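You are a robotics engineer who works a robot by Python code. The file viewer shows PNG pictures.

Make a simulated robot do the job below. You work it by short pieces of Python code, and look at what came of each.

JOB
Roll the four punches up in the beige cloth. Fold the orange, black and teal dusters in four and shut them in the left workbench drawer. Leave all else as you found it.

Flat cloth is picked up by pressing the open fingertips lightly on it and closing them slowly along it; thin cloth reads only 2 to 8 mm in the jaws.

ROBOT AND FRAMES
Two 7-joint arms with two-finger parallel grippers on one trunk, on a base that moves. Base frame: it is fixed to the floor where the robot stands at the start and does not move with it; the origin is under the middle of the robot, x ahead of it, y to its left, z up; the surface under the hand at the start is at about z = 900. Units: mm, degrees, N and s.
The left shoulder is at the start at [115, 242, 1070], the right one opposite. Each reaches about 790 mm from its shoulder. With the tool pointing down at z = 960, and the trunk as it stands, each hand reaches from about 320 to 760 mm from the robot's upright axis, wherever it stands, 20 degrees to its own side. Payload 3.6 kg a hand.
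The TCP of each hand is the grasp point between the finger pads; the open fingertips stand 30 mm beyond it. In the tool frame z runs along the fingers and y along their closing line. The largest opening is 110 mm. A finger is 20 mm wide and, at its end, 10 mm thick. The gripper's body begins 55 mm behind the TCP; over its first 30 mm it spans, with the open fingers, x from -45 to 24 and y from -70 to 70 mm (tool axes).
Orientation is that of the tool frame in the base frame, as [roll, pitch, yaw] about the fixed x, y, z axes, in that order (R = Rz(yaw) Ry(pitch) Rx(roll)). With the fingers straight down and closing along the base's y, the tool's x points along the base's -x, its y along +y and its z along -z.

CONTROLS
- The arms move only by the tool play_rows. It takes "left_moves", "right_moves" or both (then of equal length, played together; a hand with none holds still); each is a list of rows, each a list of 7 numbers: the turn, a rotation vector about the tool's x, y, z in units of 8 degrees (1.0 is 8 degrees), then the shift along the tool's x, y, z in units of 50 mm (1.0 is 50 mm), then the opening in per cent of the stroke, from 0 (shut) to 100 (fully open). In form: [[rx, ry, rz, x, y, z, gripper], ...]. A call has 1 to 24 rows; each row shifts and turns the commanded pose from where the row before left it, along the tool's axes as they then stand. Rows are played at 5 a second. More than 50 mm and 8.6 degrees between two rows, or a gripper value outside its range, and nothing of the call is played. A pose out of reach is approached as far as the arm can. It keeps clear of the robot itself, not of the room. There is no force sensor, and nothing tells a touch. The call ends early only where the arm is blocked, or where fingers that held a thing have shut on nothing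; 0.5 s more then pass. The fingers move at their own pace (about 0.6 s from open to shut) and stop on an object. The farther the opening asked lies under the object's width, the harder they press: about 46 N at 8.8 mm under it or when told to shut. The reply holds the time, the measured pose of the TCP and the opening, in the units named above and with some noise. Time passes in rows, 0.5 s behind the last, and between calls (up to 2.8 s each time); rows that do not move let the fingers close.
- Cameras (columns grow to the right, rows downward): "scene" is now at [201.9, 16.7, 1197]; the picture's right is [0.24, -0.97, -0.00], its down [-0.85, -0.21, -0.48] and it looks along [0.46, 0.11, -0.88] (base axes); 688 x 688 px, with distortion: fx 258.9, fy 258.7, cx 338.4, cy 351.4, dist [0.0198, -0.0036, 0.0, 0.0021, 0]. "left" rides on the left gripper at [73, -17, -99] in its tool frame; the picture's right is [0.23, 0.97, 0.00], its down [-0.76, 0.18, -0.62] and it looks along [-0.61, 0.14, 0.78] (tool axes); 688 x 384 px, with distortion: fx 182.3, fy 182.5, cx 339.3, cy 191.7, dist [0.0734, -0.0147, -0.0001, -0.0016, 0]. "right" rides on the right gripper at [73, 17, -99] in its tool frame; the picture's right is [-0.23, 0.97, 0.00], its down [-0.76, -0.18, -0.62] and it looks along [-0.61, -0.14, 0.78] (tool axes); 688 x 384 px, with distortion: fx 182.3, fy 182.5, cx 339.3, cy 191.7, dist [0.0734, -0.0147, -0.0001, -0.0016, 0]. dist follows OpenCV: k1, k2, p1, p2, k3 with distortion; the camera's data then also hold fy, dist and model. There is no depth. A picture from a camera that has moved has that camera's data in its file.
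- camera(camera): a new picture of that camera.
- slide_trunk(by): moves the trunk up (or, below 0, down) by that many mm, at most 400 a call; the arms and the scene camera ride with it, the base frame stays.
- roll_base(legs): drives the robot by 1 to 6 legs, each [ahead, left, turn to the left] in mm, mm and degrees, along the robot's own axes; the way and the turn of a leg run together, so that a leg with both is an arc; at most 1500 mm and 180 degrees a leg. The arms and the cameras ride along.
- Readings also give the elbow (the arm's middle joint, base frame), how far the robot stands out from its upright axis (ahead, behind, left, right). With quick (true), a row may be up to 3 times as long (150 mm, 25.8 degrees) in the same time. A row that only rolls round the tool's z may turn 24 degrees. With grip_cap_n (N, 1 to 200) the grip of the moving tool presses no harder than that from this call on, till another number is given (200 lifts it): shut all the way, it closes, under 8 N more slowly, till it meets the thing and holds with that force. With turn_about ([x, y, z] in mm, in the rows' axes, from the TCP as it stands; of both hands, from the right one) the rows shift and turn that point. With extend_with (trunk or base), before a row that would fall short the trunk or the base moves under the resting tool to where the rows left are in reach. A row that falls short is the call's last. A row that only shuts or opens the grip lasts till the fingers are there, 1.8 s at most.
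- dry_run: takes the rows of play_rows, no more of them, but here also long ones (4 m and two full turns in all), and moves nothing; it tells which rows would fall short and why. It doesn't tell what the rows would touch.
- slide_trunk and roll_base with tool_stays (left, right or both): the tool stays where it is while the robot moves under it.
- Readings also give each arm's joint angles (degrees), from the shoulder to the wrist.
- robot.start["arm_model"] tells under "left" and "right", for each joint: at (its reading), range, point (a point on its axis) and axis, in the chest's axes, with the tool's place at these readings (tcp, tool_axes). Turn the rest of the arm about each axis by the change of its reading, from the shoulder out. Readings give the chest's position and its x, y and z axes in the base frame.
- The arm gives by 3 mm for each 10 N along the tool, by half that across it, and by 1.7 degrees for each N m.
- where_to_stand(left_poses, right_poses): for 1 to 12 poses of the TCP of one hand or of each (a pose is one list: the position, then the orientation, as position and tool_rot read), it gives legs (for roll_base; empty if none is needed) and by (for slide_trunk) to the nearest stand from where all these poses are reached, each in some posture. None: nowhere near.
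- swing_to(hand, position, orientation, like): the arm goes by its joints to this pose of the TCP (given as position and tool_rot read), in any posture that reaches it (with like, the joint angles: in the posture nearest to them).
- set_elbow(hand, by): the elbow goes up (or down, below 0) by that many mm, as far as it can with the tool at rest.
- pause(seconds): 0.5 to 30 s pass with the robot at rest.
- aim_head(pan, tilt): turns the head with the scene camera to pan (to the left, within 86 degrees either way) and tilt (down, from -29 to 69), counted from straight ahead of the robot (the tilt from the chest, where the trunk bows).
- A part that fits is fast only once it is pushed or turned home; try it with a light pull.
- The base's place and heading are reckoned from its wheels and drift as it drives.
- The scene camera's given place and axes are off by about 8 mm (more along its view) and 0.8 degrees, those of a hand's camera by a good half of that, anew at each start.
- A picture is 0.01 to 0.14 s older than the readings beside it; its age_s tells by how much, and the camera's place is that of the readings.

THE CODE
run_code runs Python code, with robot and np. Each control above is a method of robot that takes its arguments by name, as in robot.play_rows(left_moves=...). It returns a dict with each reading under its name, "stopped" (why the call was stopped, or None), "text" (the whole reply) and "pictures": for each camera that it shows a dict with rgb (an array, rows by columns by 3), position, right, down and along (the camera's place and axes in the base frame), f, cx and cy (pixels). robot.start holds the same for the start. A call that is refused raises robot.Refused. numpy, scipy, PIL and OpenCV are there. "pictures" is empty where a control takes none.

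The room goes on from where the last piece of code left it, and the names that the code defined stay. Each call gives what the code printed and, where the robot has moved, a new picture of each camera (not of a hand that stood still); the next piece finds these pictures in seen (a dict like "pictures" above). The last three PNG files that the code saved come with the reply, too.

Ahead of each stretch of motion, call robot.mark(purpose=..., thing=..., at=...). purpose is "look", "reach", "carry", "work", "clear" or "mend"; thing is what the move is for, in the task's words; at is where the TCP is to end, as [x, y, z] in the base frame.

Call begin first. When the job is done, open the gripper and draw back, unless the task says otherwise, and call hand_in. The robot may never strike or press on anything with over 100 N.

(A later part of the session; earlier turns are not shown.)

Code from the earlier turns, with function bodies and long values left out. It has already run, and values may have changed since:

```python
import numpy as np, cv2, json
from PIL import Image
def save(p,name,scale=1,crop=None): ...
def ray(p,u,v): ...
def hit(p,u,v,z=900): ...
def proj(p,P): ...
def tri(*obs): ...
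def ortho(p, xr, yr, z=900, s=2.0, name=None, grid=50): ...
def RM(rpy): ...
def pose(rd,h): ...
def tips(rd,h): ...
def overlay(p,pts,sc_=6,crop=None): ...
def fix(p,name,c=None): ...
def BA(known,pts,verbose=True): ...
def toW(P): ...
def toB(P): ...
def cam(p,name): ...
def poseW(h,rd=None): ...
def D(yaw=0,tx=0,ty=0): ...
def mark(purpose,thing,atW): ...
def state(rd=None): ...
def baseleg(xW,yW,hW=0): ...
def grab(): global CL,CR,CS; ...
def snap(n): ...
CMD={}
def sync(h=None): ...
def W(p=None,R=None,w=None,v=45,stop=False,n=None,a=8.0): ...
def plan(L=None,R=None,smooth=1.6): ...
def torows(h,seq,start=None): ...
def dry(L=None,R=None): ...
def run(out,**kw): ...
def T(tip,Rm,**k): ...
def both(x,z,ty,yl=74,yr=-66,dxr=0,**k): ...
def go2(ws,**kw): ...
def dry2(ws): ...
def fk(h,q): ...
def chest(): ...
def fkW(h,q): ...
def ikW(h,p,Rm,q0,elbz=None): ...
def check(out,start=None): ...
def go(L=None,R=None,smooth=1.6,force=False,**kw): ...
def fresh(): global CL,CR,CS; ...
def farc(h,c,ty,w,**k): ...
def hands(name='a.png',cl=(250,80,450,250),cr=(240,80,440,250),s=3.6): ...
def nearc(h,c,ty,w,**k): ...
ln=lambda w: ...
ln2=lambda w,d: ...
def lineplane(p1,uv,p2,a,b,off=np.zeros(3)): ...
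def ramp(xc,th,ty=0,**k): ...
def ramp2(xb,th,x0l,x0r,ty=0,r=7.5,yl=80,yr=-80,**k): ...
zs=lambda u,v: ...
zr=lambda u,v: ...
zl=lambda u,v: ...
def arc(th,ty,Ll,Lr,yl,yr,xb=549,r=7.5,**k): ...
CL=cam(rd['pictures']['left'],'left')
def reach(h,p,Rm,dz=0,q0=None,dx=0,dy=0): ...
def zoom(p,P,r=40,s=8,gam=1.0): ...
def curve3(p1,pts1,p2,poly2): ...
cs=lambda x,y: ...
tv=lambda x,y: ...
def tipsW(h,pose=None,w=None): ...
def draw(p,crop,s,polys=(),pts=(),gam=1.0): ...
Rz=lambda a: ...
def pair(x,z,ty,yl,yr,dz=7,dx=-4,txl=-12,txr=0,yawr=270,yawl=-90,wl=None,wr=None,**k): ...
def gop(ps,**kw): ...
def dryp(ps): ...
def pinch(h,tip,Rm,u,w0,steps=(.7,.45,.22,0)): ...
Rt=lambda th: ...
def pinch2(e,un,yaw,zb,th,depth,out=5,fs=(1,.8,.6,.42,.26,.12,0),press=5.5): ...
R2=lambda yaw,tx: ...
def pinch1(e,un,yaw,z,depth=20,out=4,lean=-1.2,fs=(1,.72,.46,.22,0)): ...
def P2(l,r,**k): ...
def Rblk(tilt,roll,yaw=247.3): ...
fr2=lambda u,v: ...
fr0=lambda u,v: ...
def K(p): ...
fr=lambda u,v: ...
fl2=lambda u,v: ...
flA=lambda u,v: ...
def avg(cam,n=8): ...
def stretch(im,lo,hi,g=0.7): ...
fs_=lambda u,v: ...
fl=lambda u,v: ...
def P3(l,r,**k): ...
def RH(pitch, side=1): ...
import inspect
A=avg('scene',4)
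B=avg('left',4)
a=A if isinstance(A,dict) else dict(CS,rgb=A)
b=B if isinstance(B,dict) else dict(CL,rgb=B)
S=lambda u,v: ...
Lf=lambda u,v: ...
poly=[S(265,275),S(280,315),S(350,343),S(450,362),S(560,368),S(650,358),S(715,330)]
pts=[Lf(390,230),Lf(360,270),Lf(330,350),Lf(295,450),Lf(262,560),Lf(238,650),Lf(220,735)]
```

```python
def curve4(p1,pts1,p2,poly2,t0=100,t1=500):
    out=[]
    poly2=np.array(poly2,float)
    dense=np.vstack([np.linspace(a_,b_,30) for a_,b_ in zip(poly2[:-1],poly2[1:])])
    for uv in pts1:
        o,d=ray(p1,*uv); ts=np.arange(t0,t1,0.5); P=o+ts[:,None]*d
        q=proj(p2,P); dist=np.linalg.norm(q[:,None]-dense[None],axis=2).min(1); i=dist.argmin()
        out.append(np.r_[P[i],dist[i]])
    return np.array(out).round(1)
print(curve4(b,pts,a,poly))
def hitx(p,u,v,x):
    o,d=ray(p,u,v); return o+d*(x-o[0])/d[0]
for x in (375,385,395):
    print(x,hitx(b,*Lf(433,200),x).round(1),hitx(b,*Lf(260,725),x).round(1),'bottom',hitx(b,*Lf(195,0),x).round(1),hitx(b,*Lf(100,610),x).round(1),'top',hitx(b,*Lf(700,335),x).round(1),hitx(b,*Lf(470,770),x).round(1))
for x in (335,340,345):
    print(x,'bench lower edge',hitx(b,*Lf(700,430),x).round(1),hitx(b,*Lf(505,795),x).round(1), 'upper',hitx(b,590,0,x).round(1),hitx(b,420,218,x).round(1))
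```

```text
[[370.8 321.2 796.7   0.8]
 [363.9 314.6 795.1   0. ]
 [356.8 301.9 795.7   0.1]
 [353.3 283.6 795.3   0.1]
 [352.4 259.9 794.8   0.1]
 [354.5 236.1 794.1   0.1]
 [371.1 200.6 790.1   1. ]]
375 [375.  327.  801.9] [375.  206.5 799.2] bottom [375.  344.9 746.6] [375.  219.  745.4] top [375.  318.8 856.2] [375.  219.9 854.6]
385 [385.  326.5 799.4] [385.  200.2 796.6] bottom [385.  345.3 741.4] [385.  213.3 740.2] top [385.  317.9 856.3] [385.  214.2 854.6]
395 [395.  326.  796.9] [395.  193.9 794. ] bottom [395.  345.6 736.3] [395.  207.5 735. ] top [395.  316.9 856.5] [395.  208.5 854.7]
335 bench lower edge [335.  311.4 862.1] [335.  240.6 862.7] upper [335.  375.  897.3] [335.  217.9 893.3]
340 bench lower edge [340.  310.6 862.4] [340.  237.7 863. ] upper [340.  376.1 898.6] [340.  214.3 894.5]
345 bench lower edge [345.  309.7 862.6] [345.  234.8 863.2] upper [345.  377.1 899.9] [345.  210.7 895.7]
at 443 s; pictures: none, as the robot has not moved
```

```python
bar=np.array([352.5,263,795.])
Rg=RH(20)
pg=bar-9*Rg[:,2]
print(pg)
mark('reach','left workbench drawer handle',pg)
r=go(L=[W(pg-35*Rg[:,2],Rg,w=40,v=25),W(pg,Rg,w=34,v=12)])
fresh(); state()
Image.fromarray(draw(CL,(200,0,520,280),3,pts=[bar,(385,327,798),(385,200,797)],gam=0.7)).save('l.png')
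```

```text
[344.  263.  798.1]
left [344.9 261.7 798.7] err [ 0.9 -1.3  0.6] rot 0.2 w 33.0 rows 5 q [57, 72, -121, 92, -49, -64, 85]
left [344.9 261.7 798.7] yaw,tx,ty [-89.8  -0.1 -69.9] w 33.0 q [57, 72, -121, 92, -49, -64, 85] elb [  76.  323. 1133.]
right [ 308.2 -529.8 1154.8] yaw,tx,ty [-173.6    0.1   -0.2] w 22.9 q [140, 68, -116, 120, -108, 116, 4] elb [  99. -728. 1310.]
t 444.6 stopped None base [-131.3, -331.0, -6.2] chest [ -31. -207. 1224.]
at 445 s; pictures: scene, left, l.png
```

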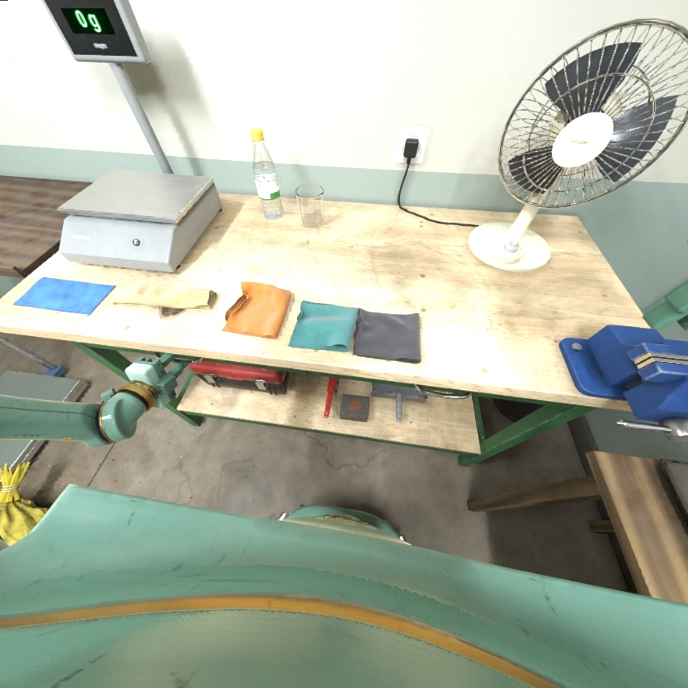

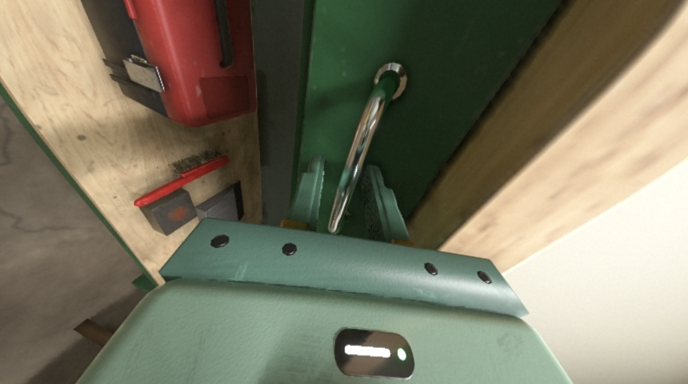

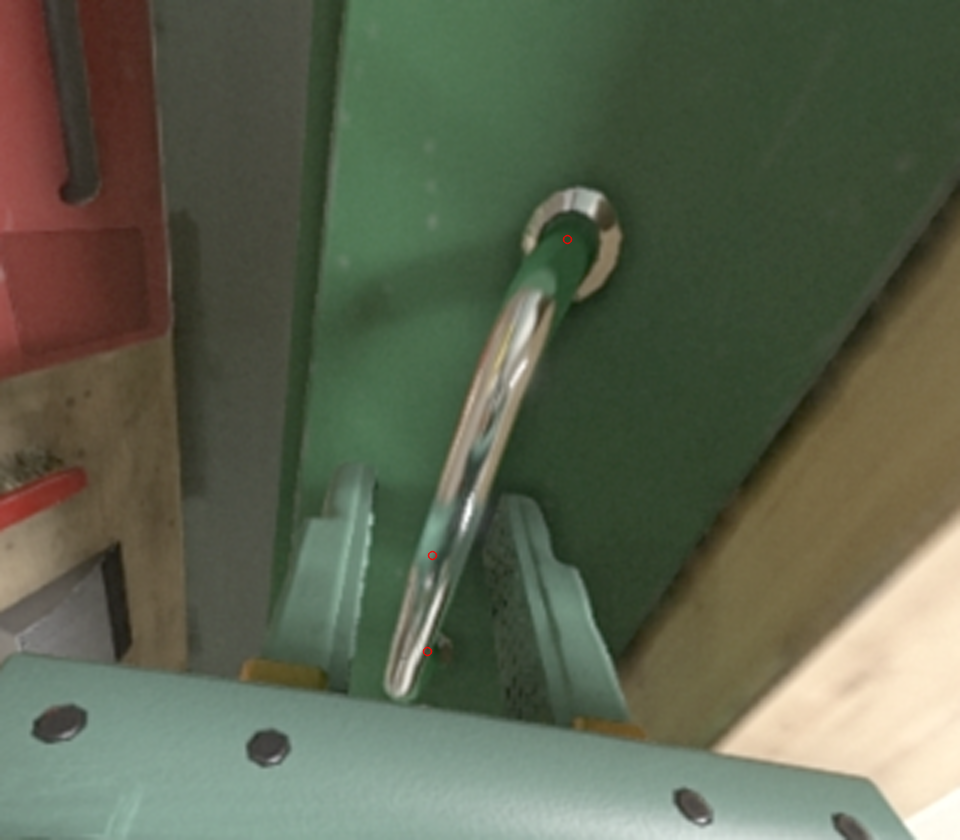

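```python
bar=np.array([352.5,263,796.])
def hp(x,pitch,**k):
    Rm=RH(pitch); return W(np.array([x,263,796.])-9*Rm[:,2],Rm,**k)
mark('work','left workbench drawer',np.array([120,263,800]))
r=go(L=[hp(352.5,20,w=12,n=1),W(w=0,n=1),W(n=3)],grip_cap_n=38)
print(r['stopped'])
r=go(L=[hp(340,20,v=6,stop=False),hp(300,21,v=16),hp(150,27,v=26),hp(125,28,v=12)])
fresh(); state()
save(CS,'s.png',1.5)
```

```text
left [344.8 262.5 799.2] err [ 0.8 -0.5  0.1] rot 0.5 w 11.2 rows 5 q [57, 72, -121, 92, -49, -64, 85]
None
left [118.6 260.1 800.7] err [ 1.6 -2.9  0.5] rot 1.0 w 11.4 rows 13 q [32, 83, -126, 107, -52, -90, 92]
left [118.6 260.1 800.7] yaw,tx,ty [-90.8   0.3 -62.5] w 11.4 q [32, 83, -126, 107, -52, -90, 92] elb [   3.  342. 1161.]
right [ 308.5 -530.1 1154.6] yaw,tx,ty [-173.6    0.1   -0.2] w 22.9 q [140, 68, -116, 120, -108, 116, 4] elb [  99. -728. 1310.]
t 449.4 stopped None base [-131.3, -331.0, -6.2] chest [ -30. -207. 1224.]
at 449 s; pictures: scene, left, s.png
```

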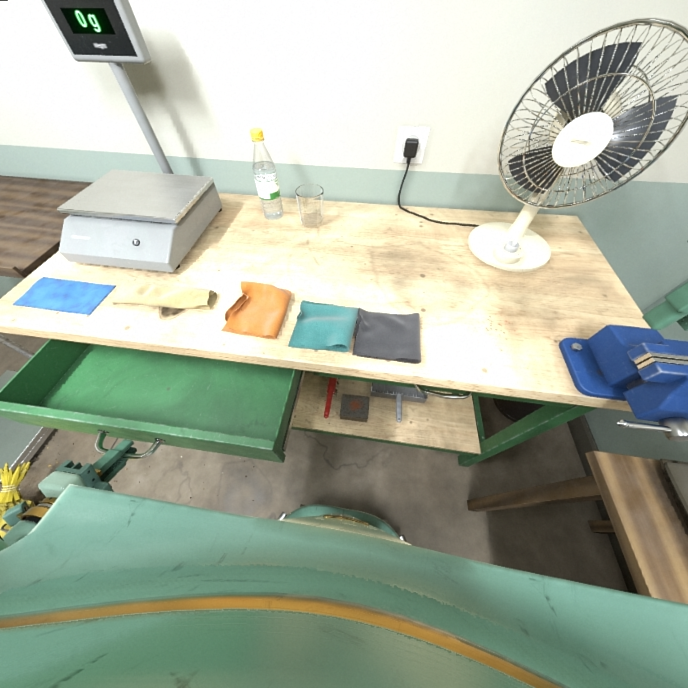

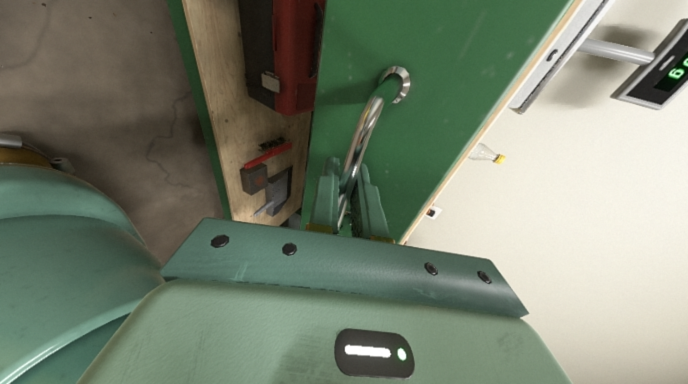

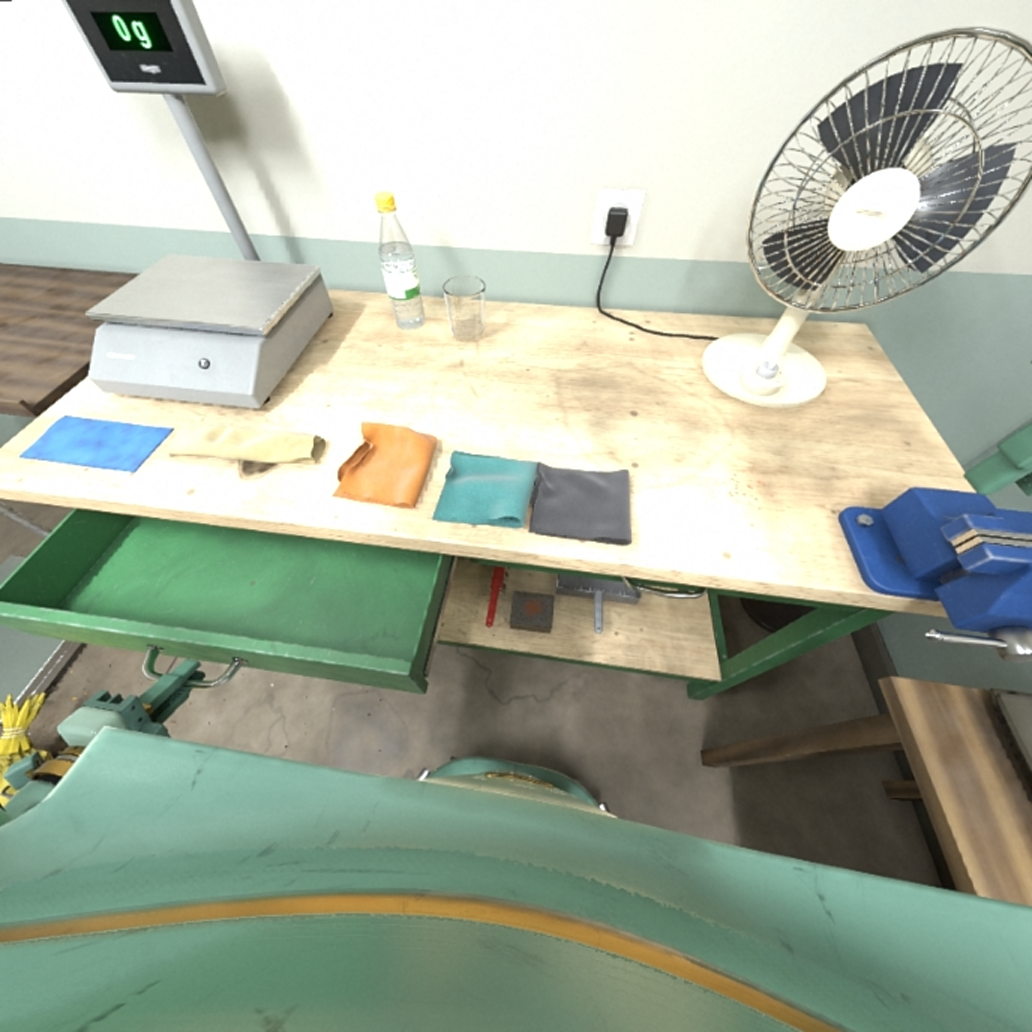

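```python
a=dict(CS,rgb=avg('scene',4))
Image.fromarray(draw(a,(0,320,320,480),4,gam=0.8)).save('s.png')
ortho(a,(80,400),(-120,640),z=855,s=1.8,name='o1.png')
ortho(a,(80,400),(-120,640),z=755,s=1.8,name='o2.png')
```

```text
Traceback (most recent call last):
  File "code258", line 3, in <module>
    ortho(a,(80,400),(-120,640),z=855,s=1.8,name='o1.png')
    ~~~~~^^^^^^^^^^^^^^^^^^^^^^^^^^^^^^^^^^^^^^^^^^^^^^^^^
  File "code2", line 44, in ortho
    if name: Image.fromarray(im).save(name)
             ~~~~~~~~~~~~~~~^^^^
TypeError: Cannot handle this data type: (1, 1, 3), <f8
at 449 s; pictures: s.png
```

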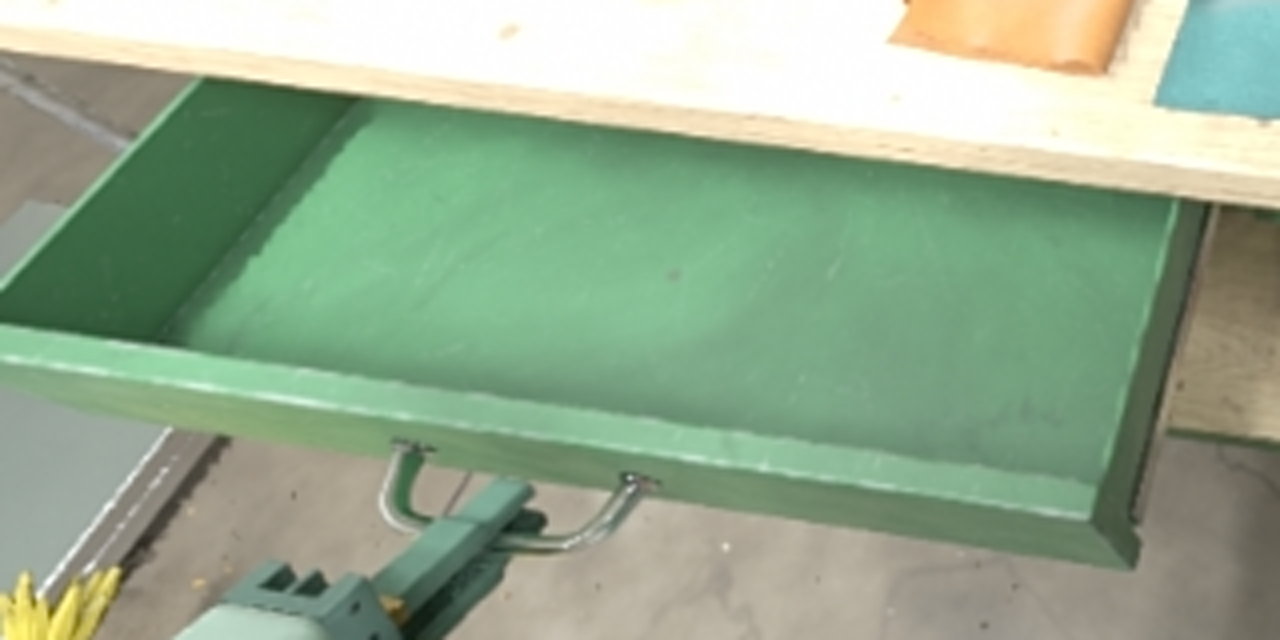

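```python
a['rgb']=a['rgb'].astype(np.uint8)
S=lambda u,v:(u/4-0.5,320+v/4-0.5)
def hity(p,u,v,y):
    o,d=ray(p,u,v); return o+d*(y-o[1])/d[1]
print('front top outer right',hit(a,*S(1092,516),855).round(1),'inner right',hit(a,*S(1098,482),855).round(1))
print('front top outer left ',hit(a,*S(0,357),855).round(1),'inner',hit(a,*S(0,324),855).round(1))
print('right wall',hit(a,*S(1175,200),845).round(1),hit(a,*S(1108,470),845).round(1))
print('left wall top',hit(a,*S(205,80),845).round(1),hit(a,*S(0,292),845).round(1))
for z in (740,750,760,770): print(z,'floor left',hit(a,*S(360,100),z).round(1),hit(a,*S(155,340),z).round(1),'front bottom right',hit(a,*S(1135,568),z).round(1))
print('feet',hit(a,*S(412,447),797).round(1),hit(a,*S(637,482),797).round(1))
ortho(a,(80,400),(-120,640),z=855,s=1.8,name='o1.png');
```

```text
front top outer right [170.  -61.8 855. ] inner right [185.2 -60.1 855. ]
front top outer left  [167.  496.4 855. ] inner [182.5 511.5 855. ]
right wall [343.9 -56.  845. ] [193.6 -60.5 845. ]
left wall top [340.6 540.5 845. ] [200.6 541.3 845. ]
740 floor left [396.4 572.6 740. ] [212.3 573.6 740. ] front bottom right [169.7 -61.1 740. ]
750 floor left [391.1 559.9 750. ] [210. 561. 750.] front bottom right [168.  -63.4 750. ]
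760 floor left [385.8 547.3 760. ] [207.7 548.3 760. ] front bottom right [166.4 -65.6 760. ]
770 floor left [380.5 534.6 770. ] [205.4 535.6 770. ] front bottom right [164.8 -67.9 770. ]
feet [164.5 321.2 797. ] [164.2 194.2 797. ]
at 449 s; pictures: o1.png
```

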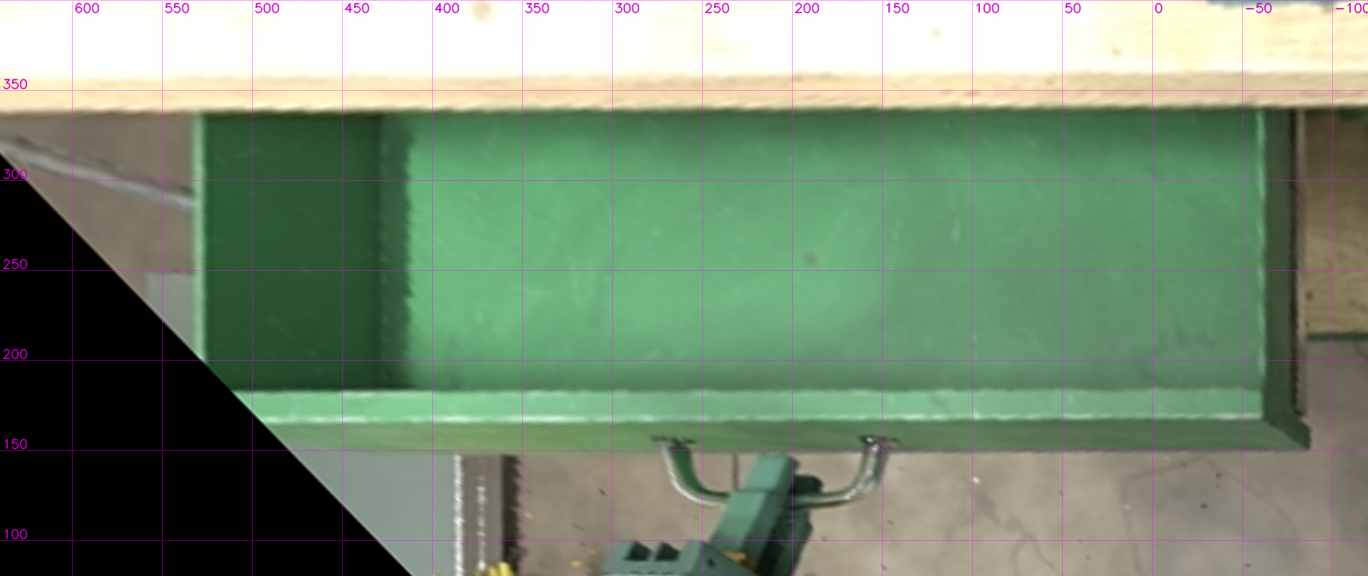

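```python
print([j['range'] for j in robot.start['arm_model']['left']['joints']] if isinstance(robot.start['arm_model']['left'],dict) and 'joints' in robot.start['arm_model']['left'] else robot.start['arm_model']['left'])
out=plan([hp(95,32,v=10),hp(65,36,v=10)],None,1.6); print(check(out))
```

```text
{'at': [154.68, 61.56, -121.93, 118.89, 151.15, -111.2, 87.85], 'range': [[-66.0, 170.0], [-23.0, 147.0], [-147.0, 147.0], [2.0, 144.0], [-164.0, 164.0], [-164.0, 164.0], [-172.0, 172.0]], 'point': [[19.3, 173.6, 0.1], [19.3, 241.6, 0.2], [38.3, 323.9, 40.5], [106.0, 504.2, 147.6], [177.6, 449.2, 182.0], [295.1, 296.7, 218.2], [309.6, 296.8, 165.2]], 'axis': [[0.0, -1.0, -0.0001], [-0.9042, 0.0, 0.4271], [-0.2034, -0.8793, -0.4307], [0.5688, 0.2519, -0.7829], [-0.5995, 0.7787, -0.185], [-0.9665, -0.0417, 0.2531], [-0.2649, -0.0018, 0.9643]], 'slides': [False, False, False, False, False, False, False], 'tcp': [345.4, 297.0, 35.0], 'tool_axes': [[-0.9642, -0.0096, -0.2649], [-0.0097, 1.0, -0.0008], [0.2649, 0.0018, -0.9643]]}
True
at 449 s; pictures: scene
```

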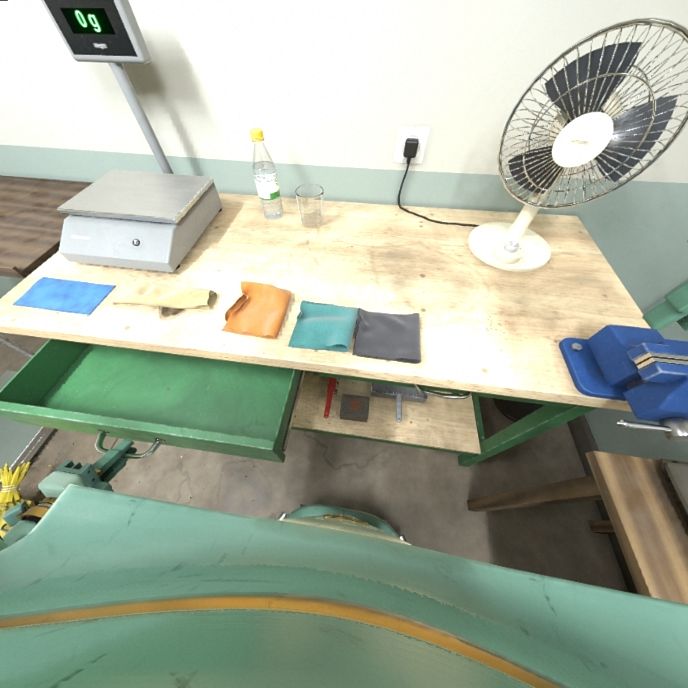

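```python
mark('work','left workbench drawer',np.array([63,263,801]))
r=go(L=[hp(98,31,v=10),hp(70,34,v=7)])
fresh(); state()
```

```text
left [ 64.6 259.8 801.4] err [ 2.  -3.2  0.4] rot 1.5 w 11.5 rows 7 q [27, 85, -128, 109, -53, -92, 93]
left [ 64.6 259.8 801.4] yaw,tx,ty [-91.1   0.3 -56.9] w 11.5 q [27, 85, -128, 109, -53, -92, 93] elb [  -7.  344. 1168.]
right [ 308.5 -530.1 1154.4] yaw,tx,ty [-173.6    0.1   -0.2] w 22.9 q [140, 68, -116, 120, -108, 116, 4] elb [  99. -728. 1310.]
t 451.3 stopped None base [-131.3, -331.1, -6.2] chest [ -30. -207. 1224.]
at 451 s; pictures: scene, left
```

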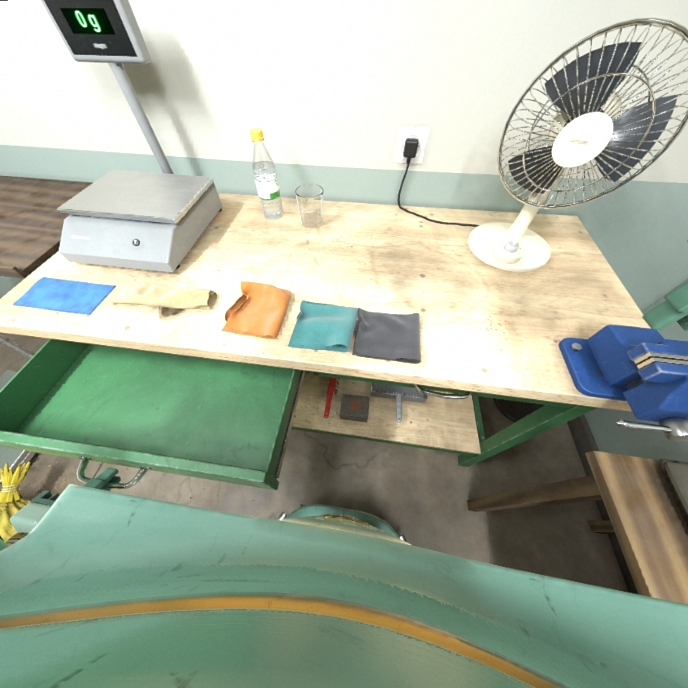

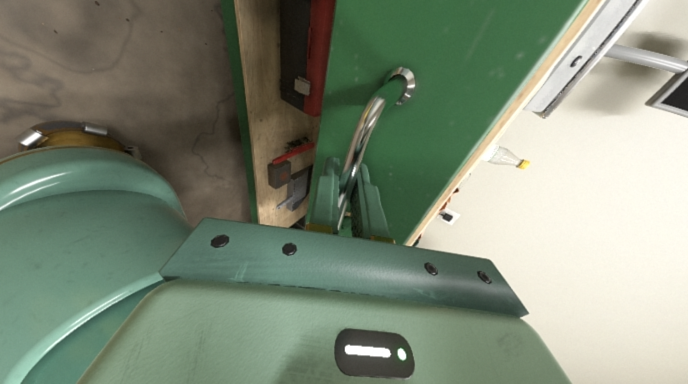

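```python
a=dict(CS,rgb=avg('scene',4).astype(np.uint8))
ortho(a,(330,570),(-380,160),z=905,s=2.6,name='o1.png');
Ls=[W(w=34,n=2,stop=True),W(CMD['left'][0]-42*CMD['left'][1][:,2],w=34,v=25),W((35,255,905),D(-105,0,-42),w=40),W((190,110,1010),D(-150,0,-12),w=45),W((380,-220,1015),D(-180),w=48),W((428,-305,990),D(-180),w=48,v=35)]
out=plan(Ls,None,1.6); print(len(out['left']),check(out))
q=None
for p_,R_,w_ in out['left'][::2]:
    res=reach('left',p_,R_,q0=q); q=res[0]; print(p_.round(),np.round(res[0]).astype(int).tolist(),res[1:])
```

```text
DRY: left hand would fall short: row 8, 9, 10, 11, 12, 13, 14, 15, 16, 17, 18, 19, 20, 21, 22, 23, 24 (row 8: joint 4 at its end (1 is at the shoulder); short by 5.0 mm and 1.0 degrees; another posture of the arm reaches the last pose; with extend_with the robot looks for a place from which the rows are in reach)
25 False
[ 63. 263. 801.] [27, 85, -128, 108, -54, -90, 94] (0.0, array([  -8.,  343., 1171.]))
[ 43. 263. 815.] [25, 87, -129, 110, -55, -94, 96] (0.0, array([ -13.,  345., 1179.]))
[ 31. 259. 863.] [20, 101, -123, 122, -64, -80, 81] (0.0, array([ -31.,  345., 1252.]))
[ 49. 241. 914.] [10, 116, -107, 138, -64, -60, 59] (0.0, array([ -24.,  326., 1335.]))
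[ 94. 200. 945.] [44, 129, -110, 143, -51, -12, 12] (28.2, array([-122.,  295., 1353.]))
[139. 158. 975.] [-25, 146, -52, 143, -73, -34, 72] (58.4, array([ 134.,  227., 1423.]))
[ 183.  114. 1004.] [-13, 146, -20, 143, -80, 18, 69] (53.9, array([ 103.,  216., 1451.]))
[ 227.   46. 1011.] [-65, 112, 64, 143, -124, 92, 71] (29.4, array([ 129.,  313., 1254.]))
[ 271.  -30. 1012.] [-65, 132, 65, 139, -123, 87, 83] (0.0, array([ 211.,  248., 1282.]))
[ 314. -106. 1013.] [-65, 146, 66, 125, -112, 80, 76] (12.7, array([ 255.,  185., 1297.]))
[ 358. -181. 1014.] [-65, 146, 68, 119, -104, 69, 67] (75.0, array([ 255.,  185., 1298.]))
[ 396. -248. 1007.] [-65, 146, 67, 116, -100, 58, 64] (134.9, array([ 255.,  185., 1297.]))
[ 428. -305.  990.] [-65, 146, 65, 115, -99, 49, 66] (189.8, array([ 255.,  185., 1296.]))
at 451 s; pictures: scene, o1.png
```

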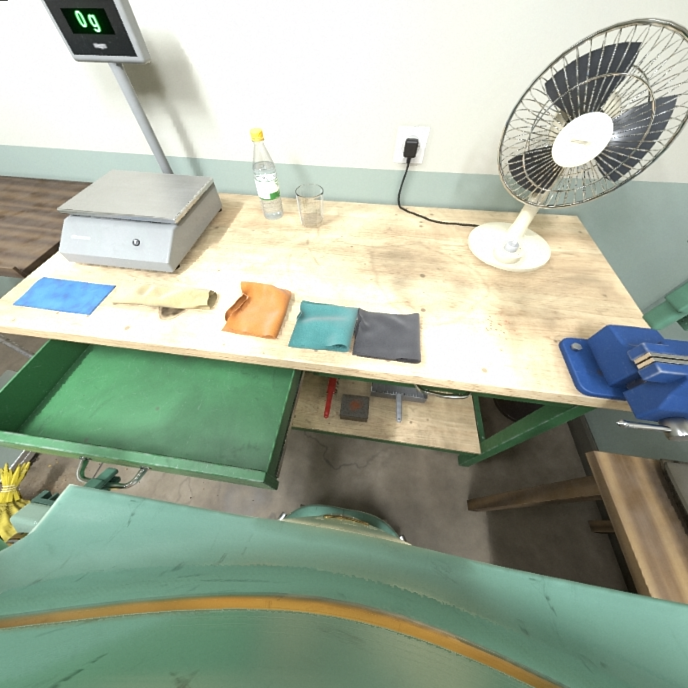

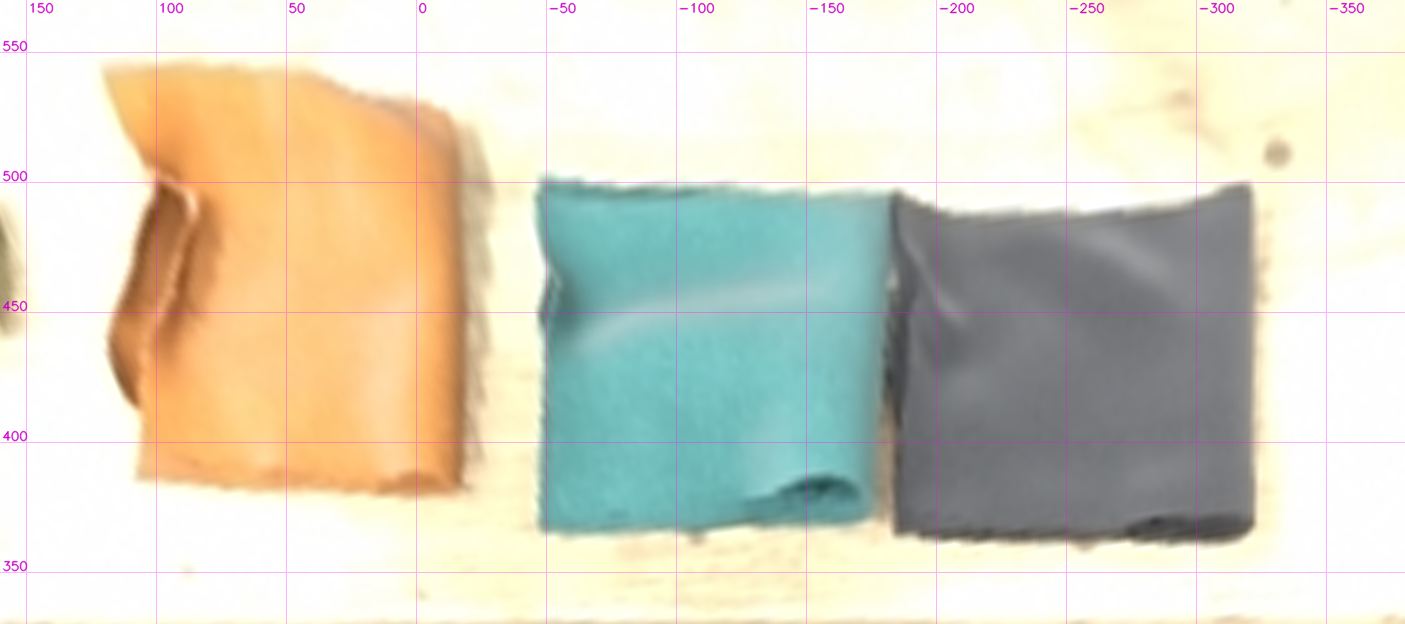

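```python
p0,R0,_=CMD['left']
def trial(Ls,show=True):
    out=plan(Ls,None,1.6); ok=check(out); print(len(out['left']),ok)
    if show:
        q=None
        for i,(p_,R_,w_) in enumerate(out['left']):
            res=reach('left',p_,R_,q0=q); q=res[0]
            if i%2==0: print(p_.round(),np.round(res[0]).astype(int).tolist(),res[1:])
    return ok
Ls=[W(w=34,n=2,stop=True),W(p0-42*R0[:,2],w=34,v=25),W((45,290,895),D(-95,0,-52),w=40),W((190,300,925),D(-115,0,-35),w=45),W((340,140,990),D(-150,0,-12),w=48),W((405,-150,1005),D(-180),w=48),W((428,-305,990),D(-180),w=48,v=40)]
trial(Ls)
```

```text
25 True
[ 63. 263. 801.] [27, 85, -128, 108, -54, -90, 94] (0.0, array([  -8.,  343., 1171.]))
[ 43. 263. 815.] [25, 87, -129, 110, -55, -94, 96] (0.0, array([ -13.,  345., 1180.]))
[ 42. 282. 874.] [22, 103, -123, 119, -66, -82, 90] (0.0, array([ -34.,  344., 1261.]))
[110. 294. 908.] [15, 116, -98, 128, -69, -51, 73] (0.0, array([ -28.,  327., 1332.]))
[191. 290. 927.] [0, 123, -66, 130, -49, -29, 49] (0.0, array([  22.,  311., 1366.]))
[250. 236. 951.] [-22, 139, -38, 134, -34, -23, 42] (0.0, array([ 119.,  252., 1407.]))
[306. 176. 975.] [-25, 146, -17, 130, 53, -10, -46] (0.0, array([ 147.,  215., 1425.]))
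[348. 106. 992.] [-31, 146, 6, 124, 107, -31, -88] (0.0, array([ 172.,  205., 1412.]))
[367.  20. 996.] [-43, 146, 29, 119, 113, -50, -84] (0.0, array([ 211.,  195., 1375.]))
[ 386.  -66. 1001.] [-65, 146, 61, 110, 117, -77, -78] (4.6, array([ 255.,  186., 1295.]))
[ 404. -150. 1004.] [-65, 146, 64, 111, 117, -68, -89] (69.2, array([ 255.,  185., 1296.]))
[ 417. -228.  997.] [-65, 146, 65, 113, 111, -58, -89] (128.3, array([ 255.,  185., 1296.]))
[ 428. -305.  990.] [-65, 146, 65, 115, 107, -49, -88] (189.8, array([ 255.,  185., 1296.]))
at 451 s; pictures: scene
```

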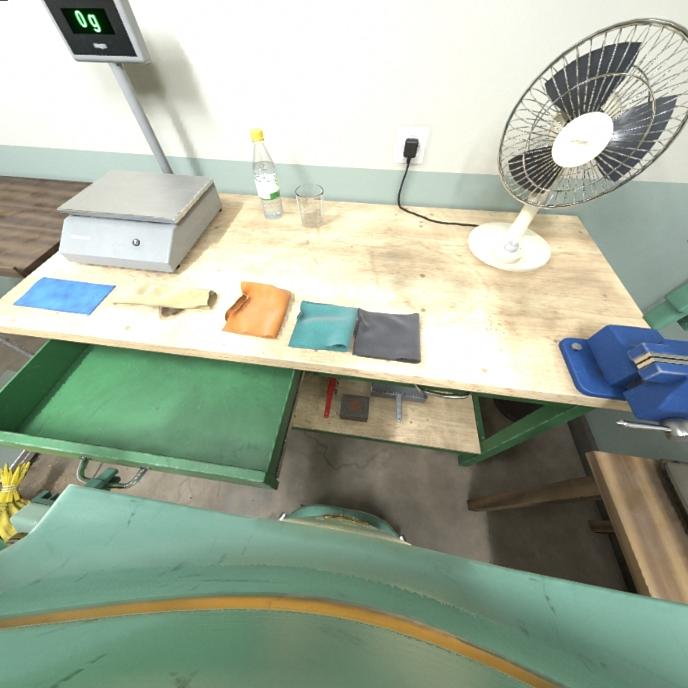

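```python
mark('clear','left workbench drawer handle',p0-42*R0[:,2])
r=go(L=[W(w=34,n=2,stop=True),W(p0-42*R0[:,2],w=34,v=25)],grip_cap_n=30)
mark('reach','black duster',np.array([430,-303,985]))
r=go(L=[W((45,290,895),D(-95,0,-52),w=40),W((190,300,925),D(-115,0,-35),w=45),W((340,140,990),D(-150,0,-12),w=48),W((405,-150,1005),D(-180),w=48),W((430,-303,985),D(-180),w=48,v=40)])
fresh(); state()
save(CL,'l.png',2)
```

```text
left [ 27.7 261.8 824.8] err [-0.  -1.2  0.3] rot 0.1 w 34.5 rows 4 q [23, 88, -130, 111, -55, -98, 97]
left [ 429.9 -305.3  985.5] err [-0.1 -2.3  0.5] rot 0.5 w 46.5 rows 21 q [78, -14, -66, 55, 103, -127, -73]
left [ 429.9 -305.3  985.5] yaw,tx,ty [-179.9    0.5    0.1] w 46.5 q [78, -14, -66, 55, 103, -127, -73] elb [ 274.  -67. 1136.]
right [ 308.4 -529.9 1154.6] yaw,tx,ty [-173.6    0.1   -0.2] w 22.9 q [140, 68, -116, 120, -108, 116, 4] elb [  99. -728. 1311.]
t 460.6 stopped None base [-131.3, -331.0, -6.2] chest [ -30. -207. 1224.]
at 461 s; pictures: scene, left, l.png
```

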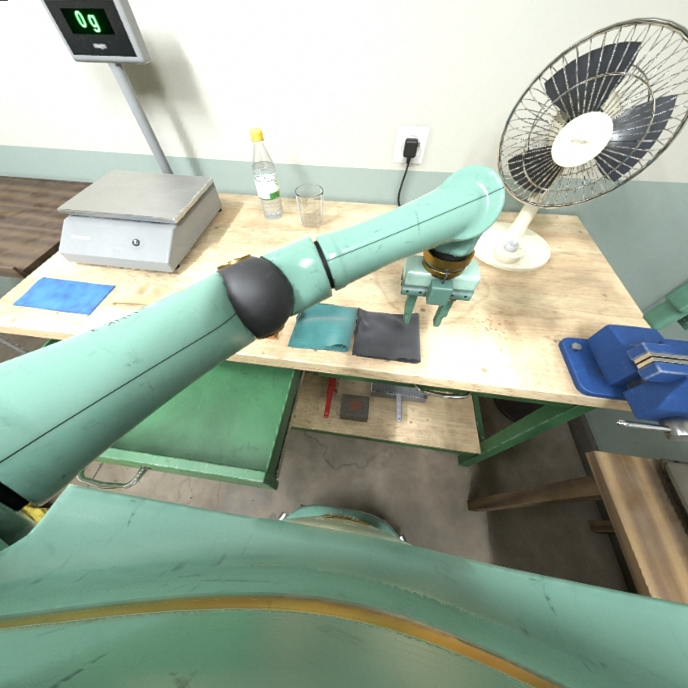

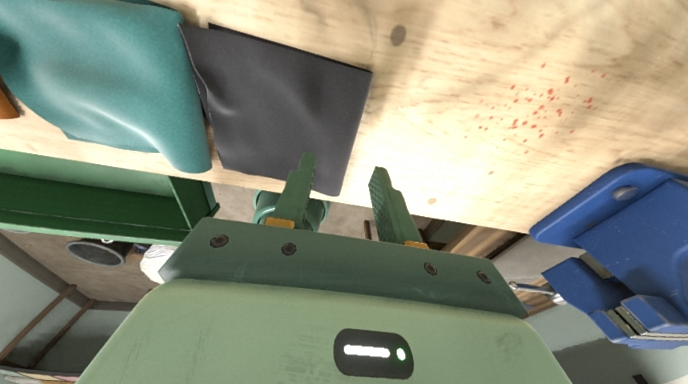

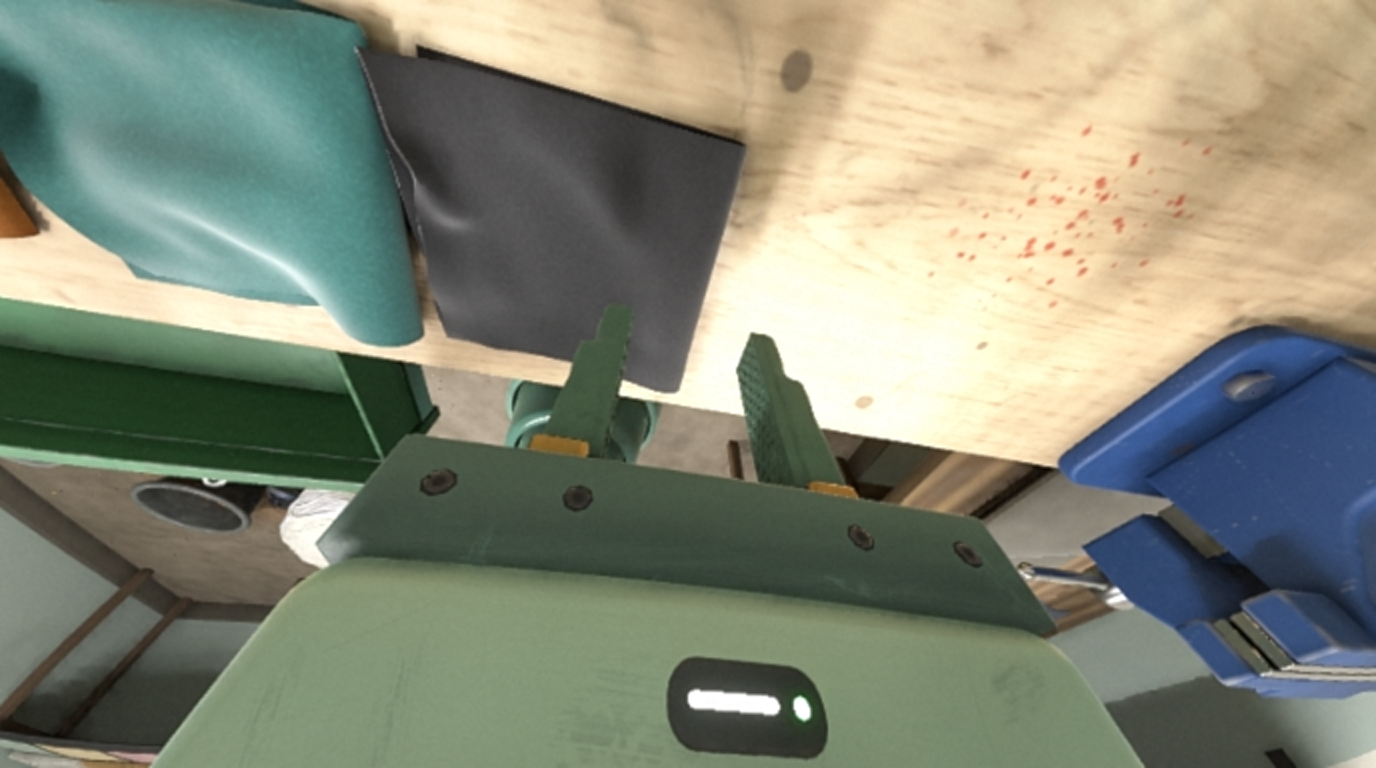

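```python
b=dict(CL,rgb=avg('left',4).astype(np.uint8)); a=dict(CS,rgb=avg('scene',4).astype(np.uint8))
b2=dict(b,rgb=(255*(b['rgb']/255.)**0.6).astype(np.uint8))
ortho(b2,(330,540),(-380,-120),z=903,s=4,name='o1.png',grid=20);
Image.fromarray(draw(a,(340,290,460,380),8,gam=0.8)).save('s.png')
print(tri((b,372,72),(a,419.5,314)),tri((b,339,195),(a,420.5,361)))
# dry-run the carry and the placing from here
Ls=[W((430,-280,1060),D(-180),v=45),W((370,0,1070),D(-180),v=48),W((260,200,1050),D(-180,0,-5),v=48),W((220,230,900),D(-180,0,-7),v=48),W((220,60,785),D(-180,0,-7),v=48)]
trial(Ls,False)
Ls=[W((430,-280,1060),D(-180),v=45),W((370,0,1070),D(-180),v=48),W((260,300,1050),D(-180,0,-5),v=48),W((220,490,900),D(-180,0,-7),v=48),W((220,350,785),D(-180,0,-7),v=48)]
trial(Ls,False)
```

```text
(array([ 493.4, -317.6,  907.8]), [5.0, 5.0]) (array([ 365.3, -317.3,  909.3]), [3.7, 3.7])
21 True
DRY: left hand would fall short: row 21 (row 21: joint 1, 7 at its end (1 is at the shoulder); short by 12.0 mm and 0.0 degrees; another posture of the arm reaches the last pose; with extend_with the robot looks for a place from which the rows are in reach)
24 False
at 461 s; pictures: scene, o1.png, s.png
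```

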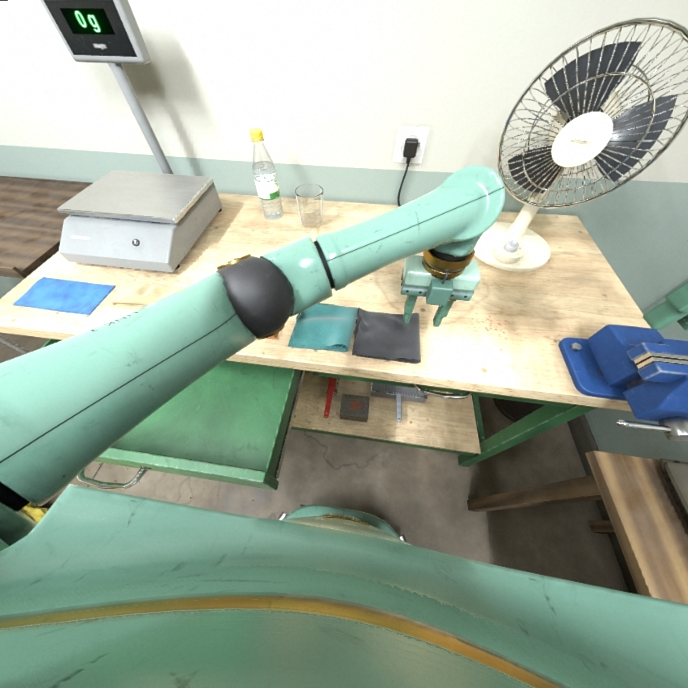

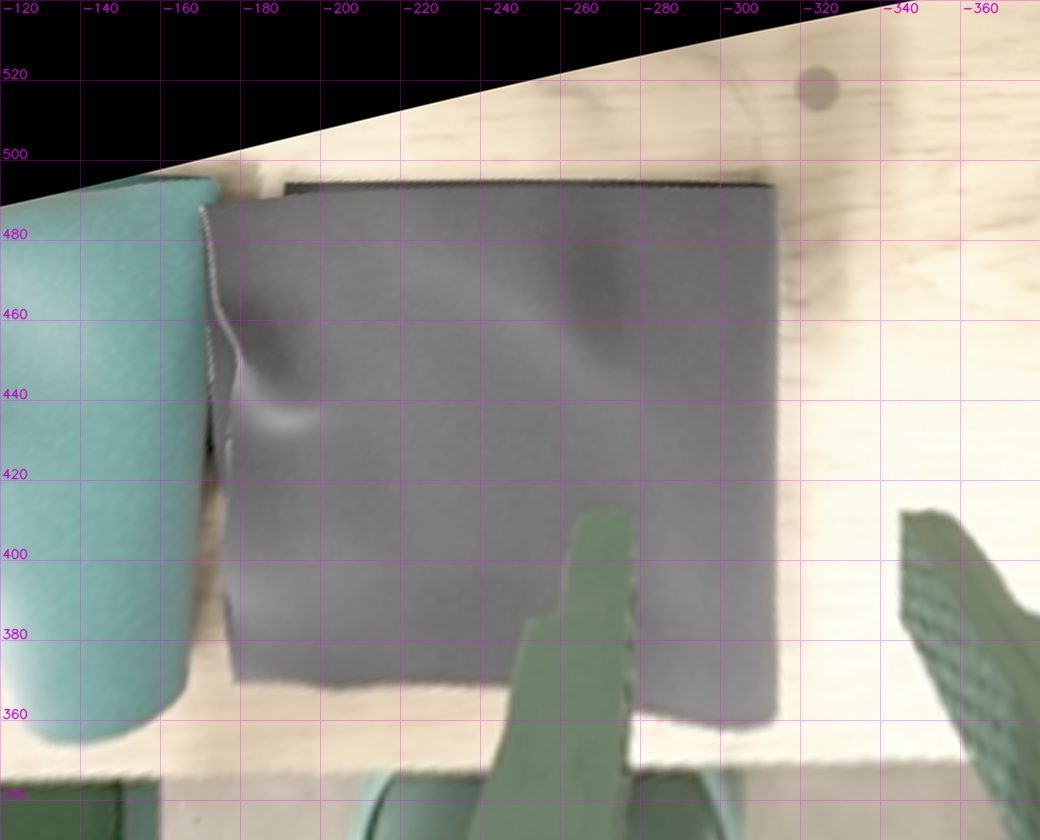

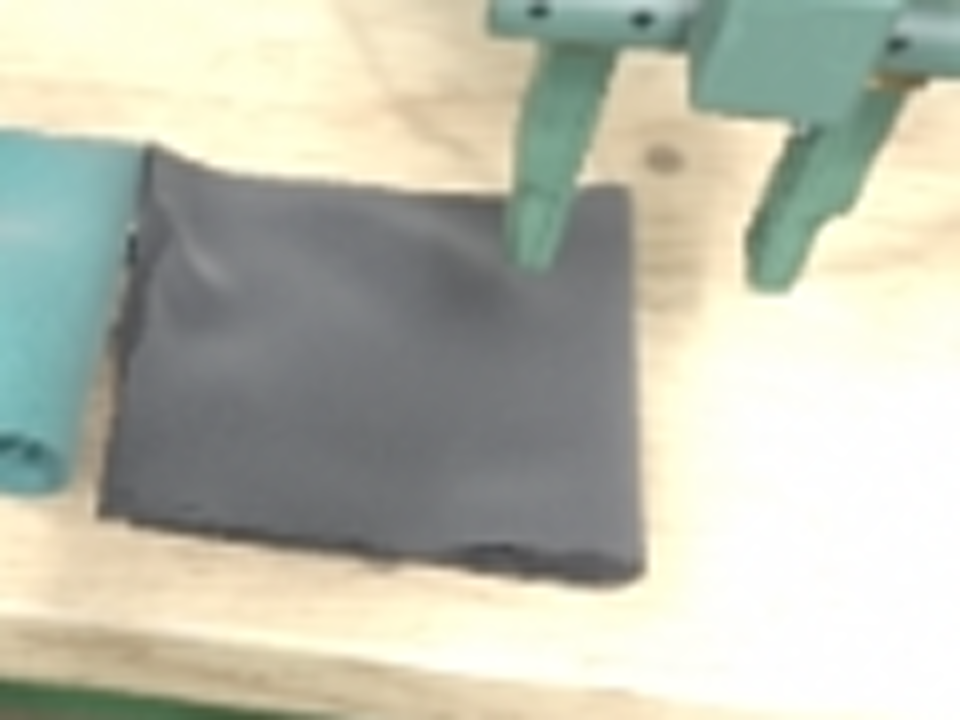

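```python
e=np.array([430,-314.5,0]); un=np.array([0,1.,0])
ws=pinch2(e,un,-180,897.4,4.0,33,out=7)
k0=ws[0]; print(k0['p'],k0['w'])
mark('reach','black duster',k0['p'])
r=go(L=[W(k0['p']+[0,0,22],k0['R'],w=k0['w'],v=25),W(k0['p']+[0,0,2.0],k0['R'],w=k0['w'],v=8),W(n=1)])
fresh()
Image.fromarray(draw(CL,(200,40,480,240),4,gam=0.6)).save('l.png')
Image.fromarray(draw(CS,(340,290,460,380),8,gam=0.8)).save('s.png')
```

```text
[ 430.  -304.   924.1] 40
left [ 430.4 -305.6  929.6] err [ 0.4 -1.6  3.5] rot 0.2 w 39.6 rows 6 q [74, -18, -69, 46, 93, -120, -80]
at 462 s; pictures: scene, left, l.png, s.png
```

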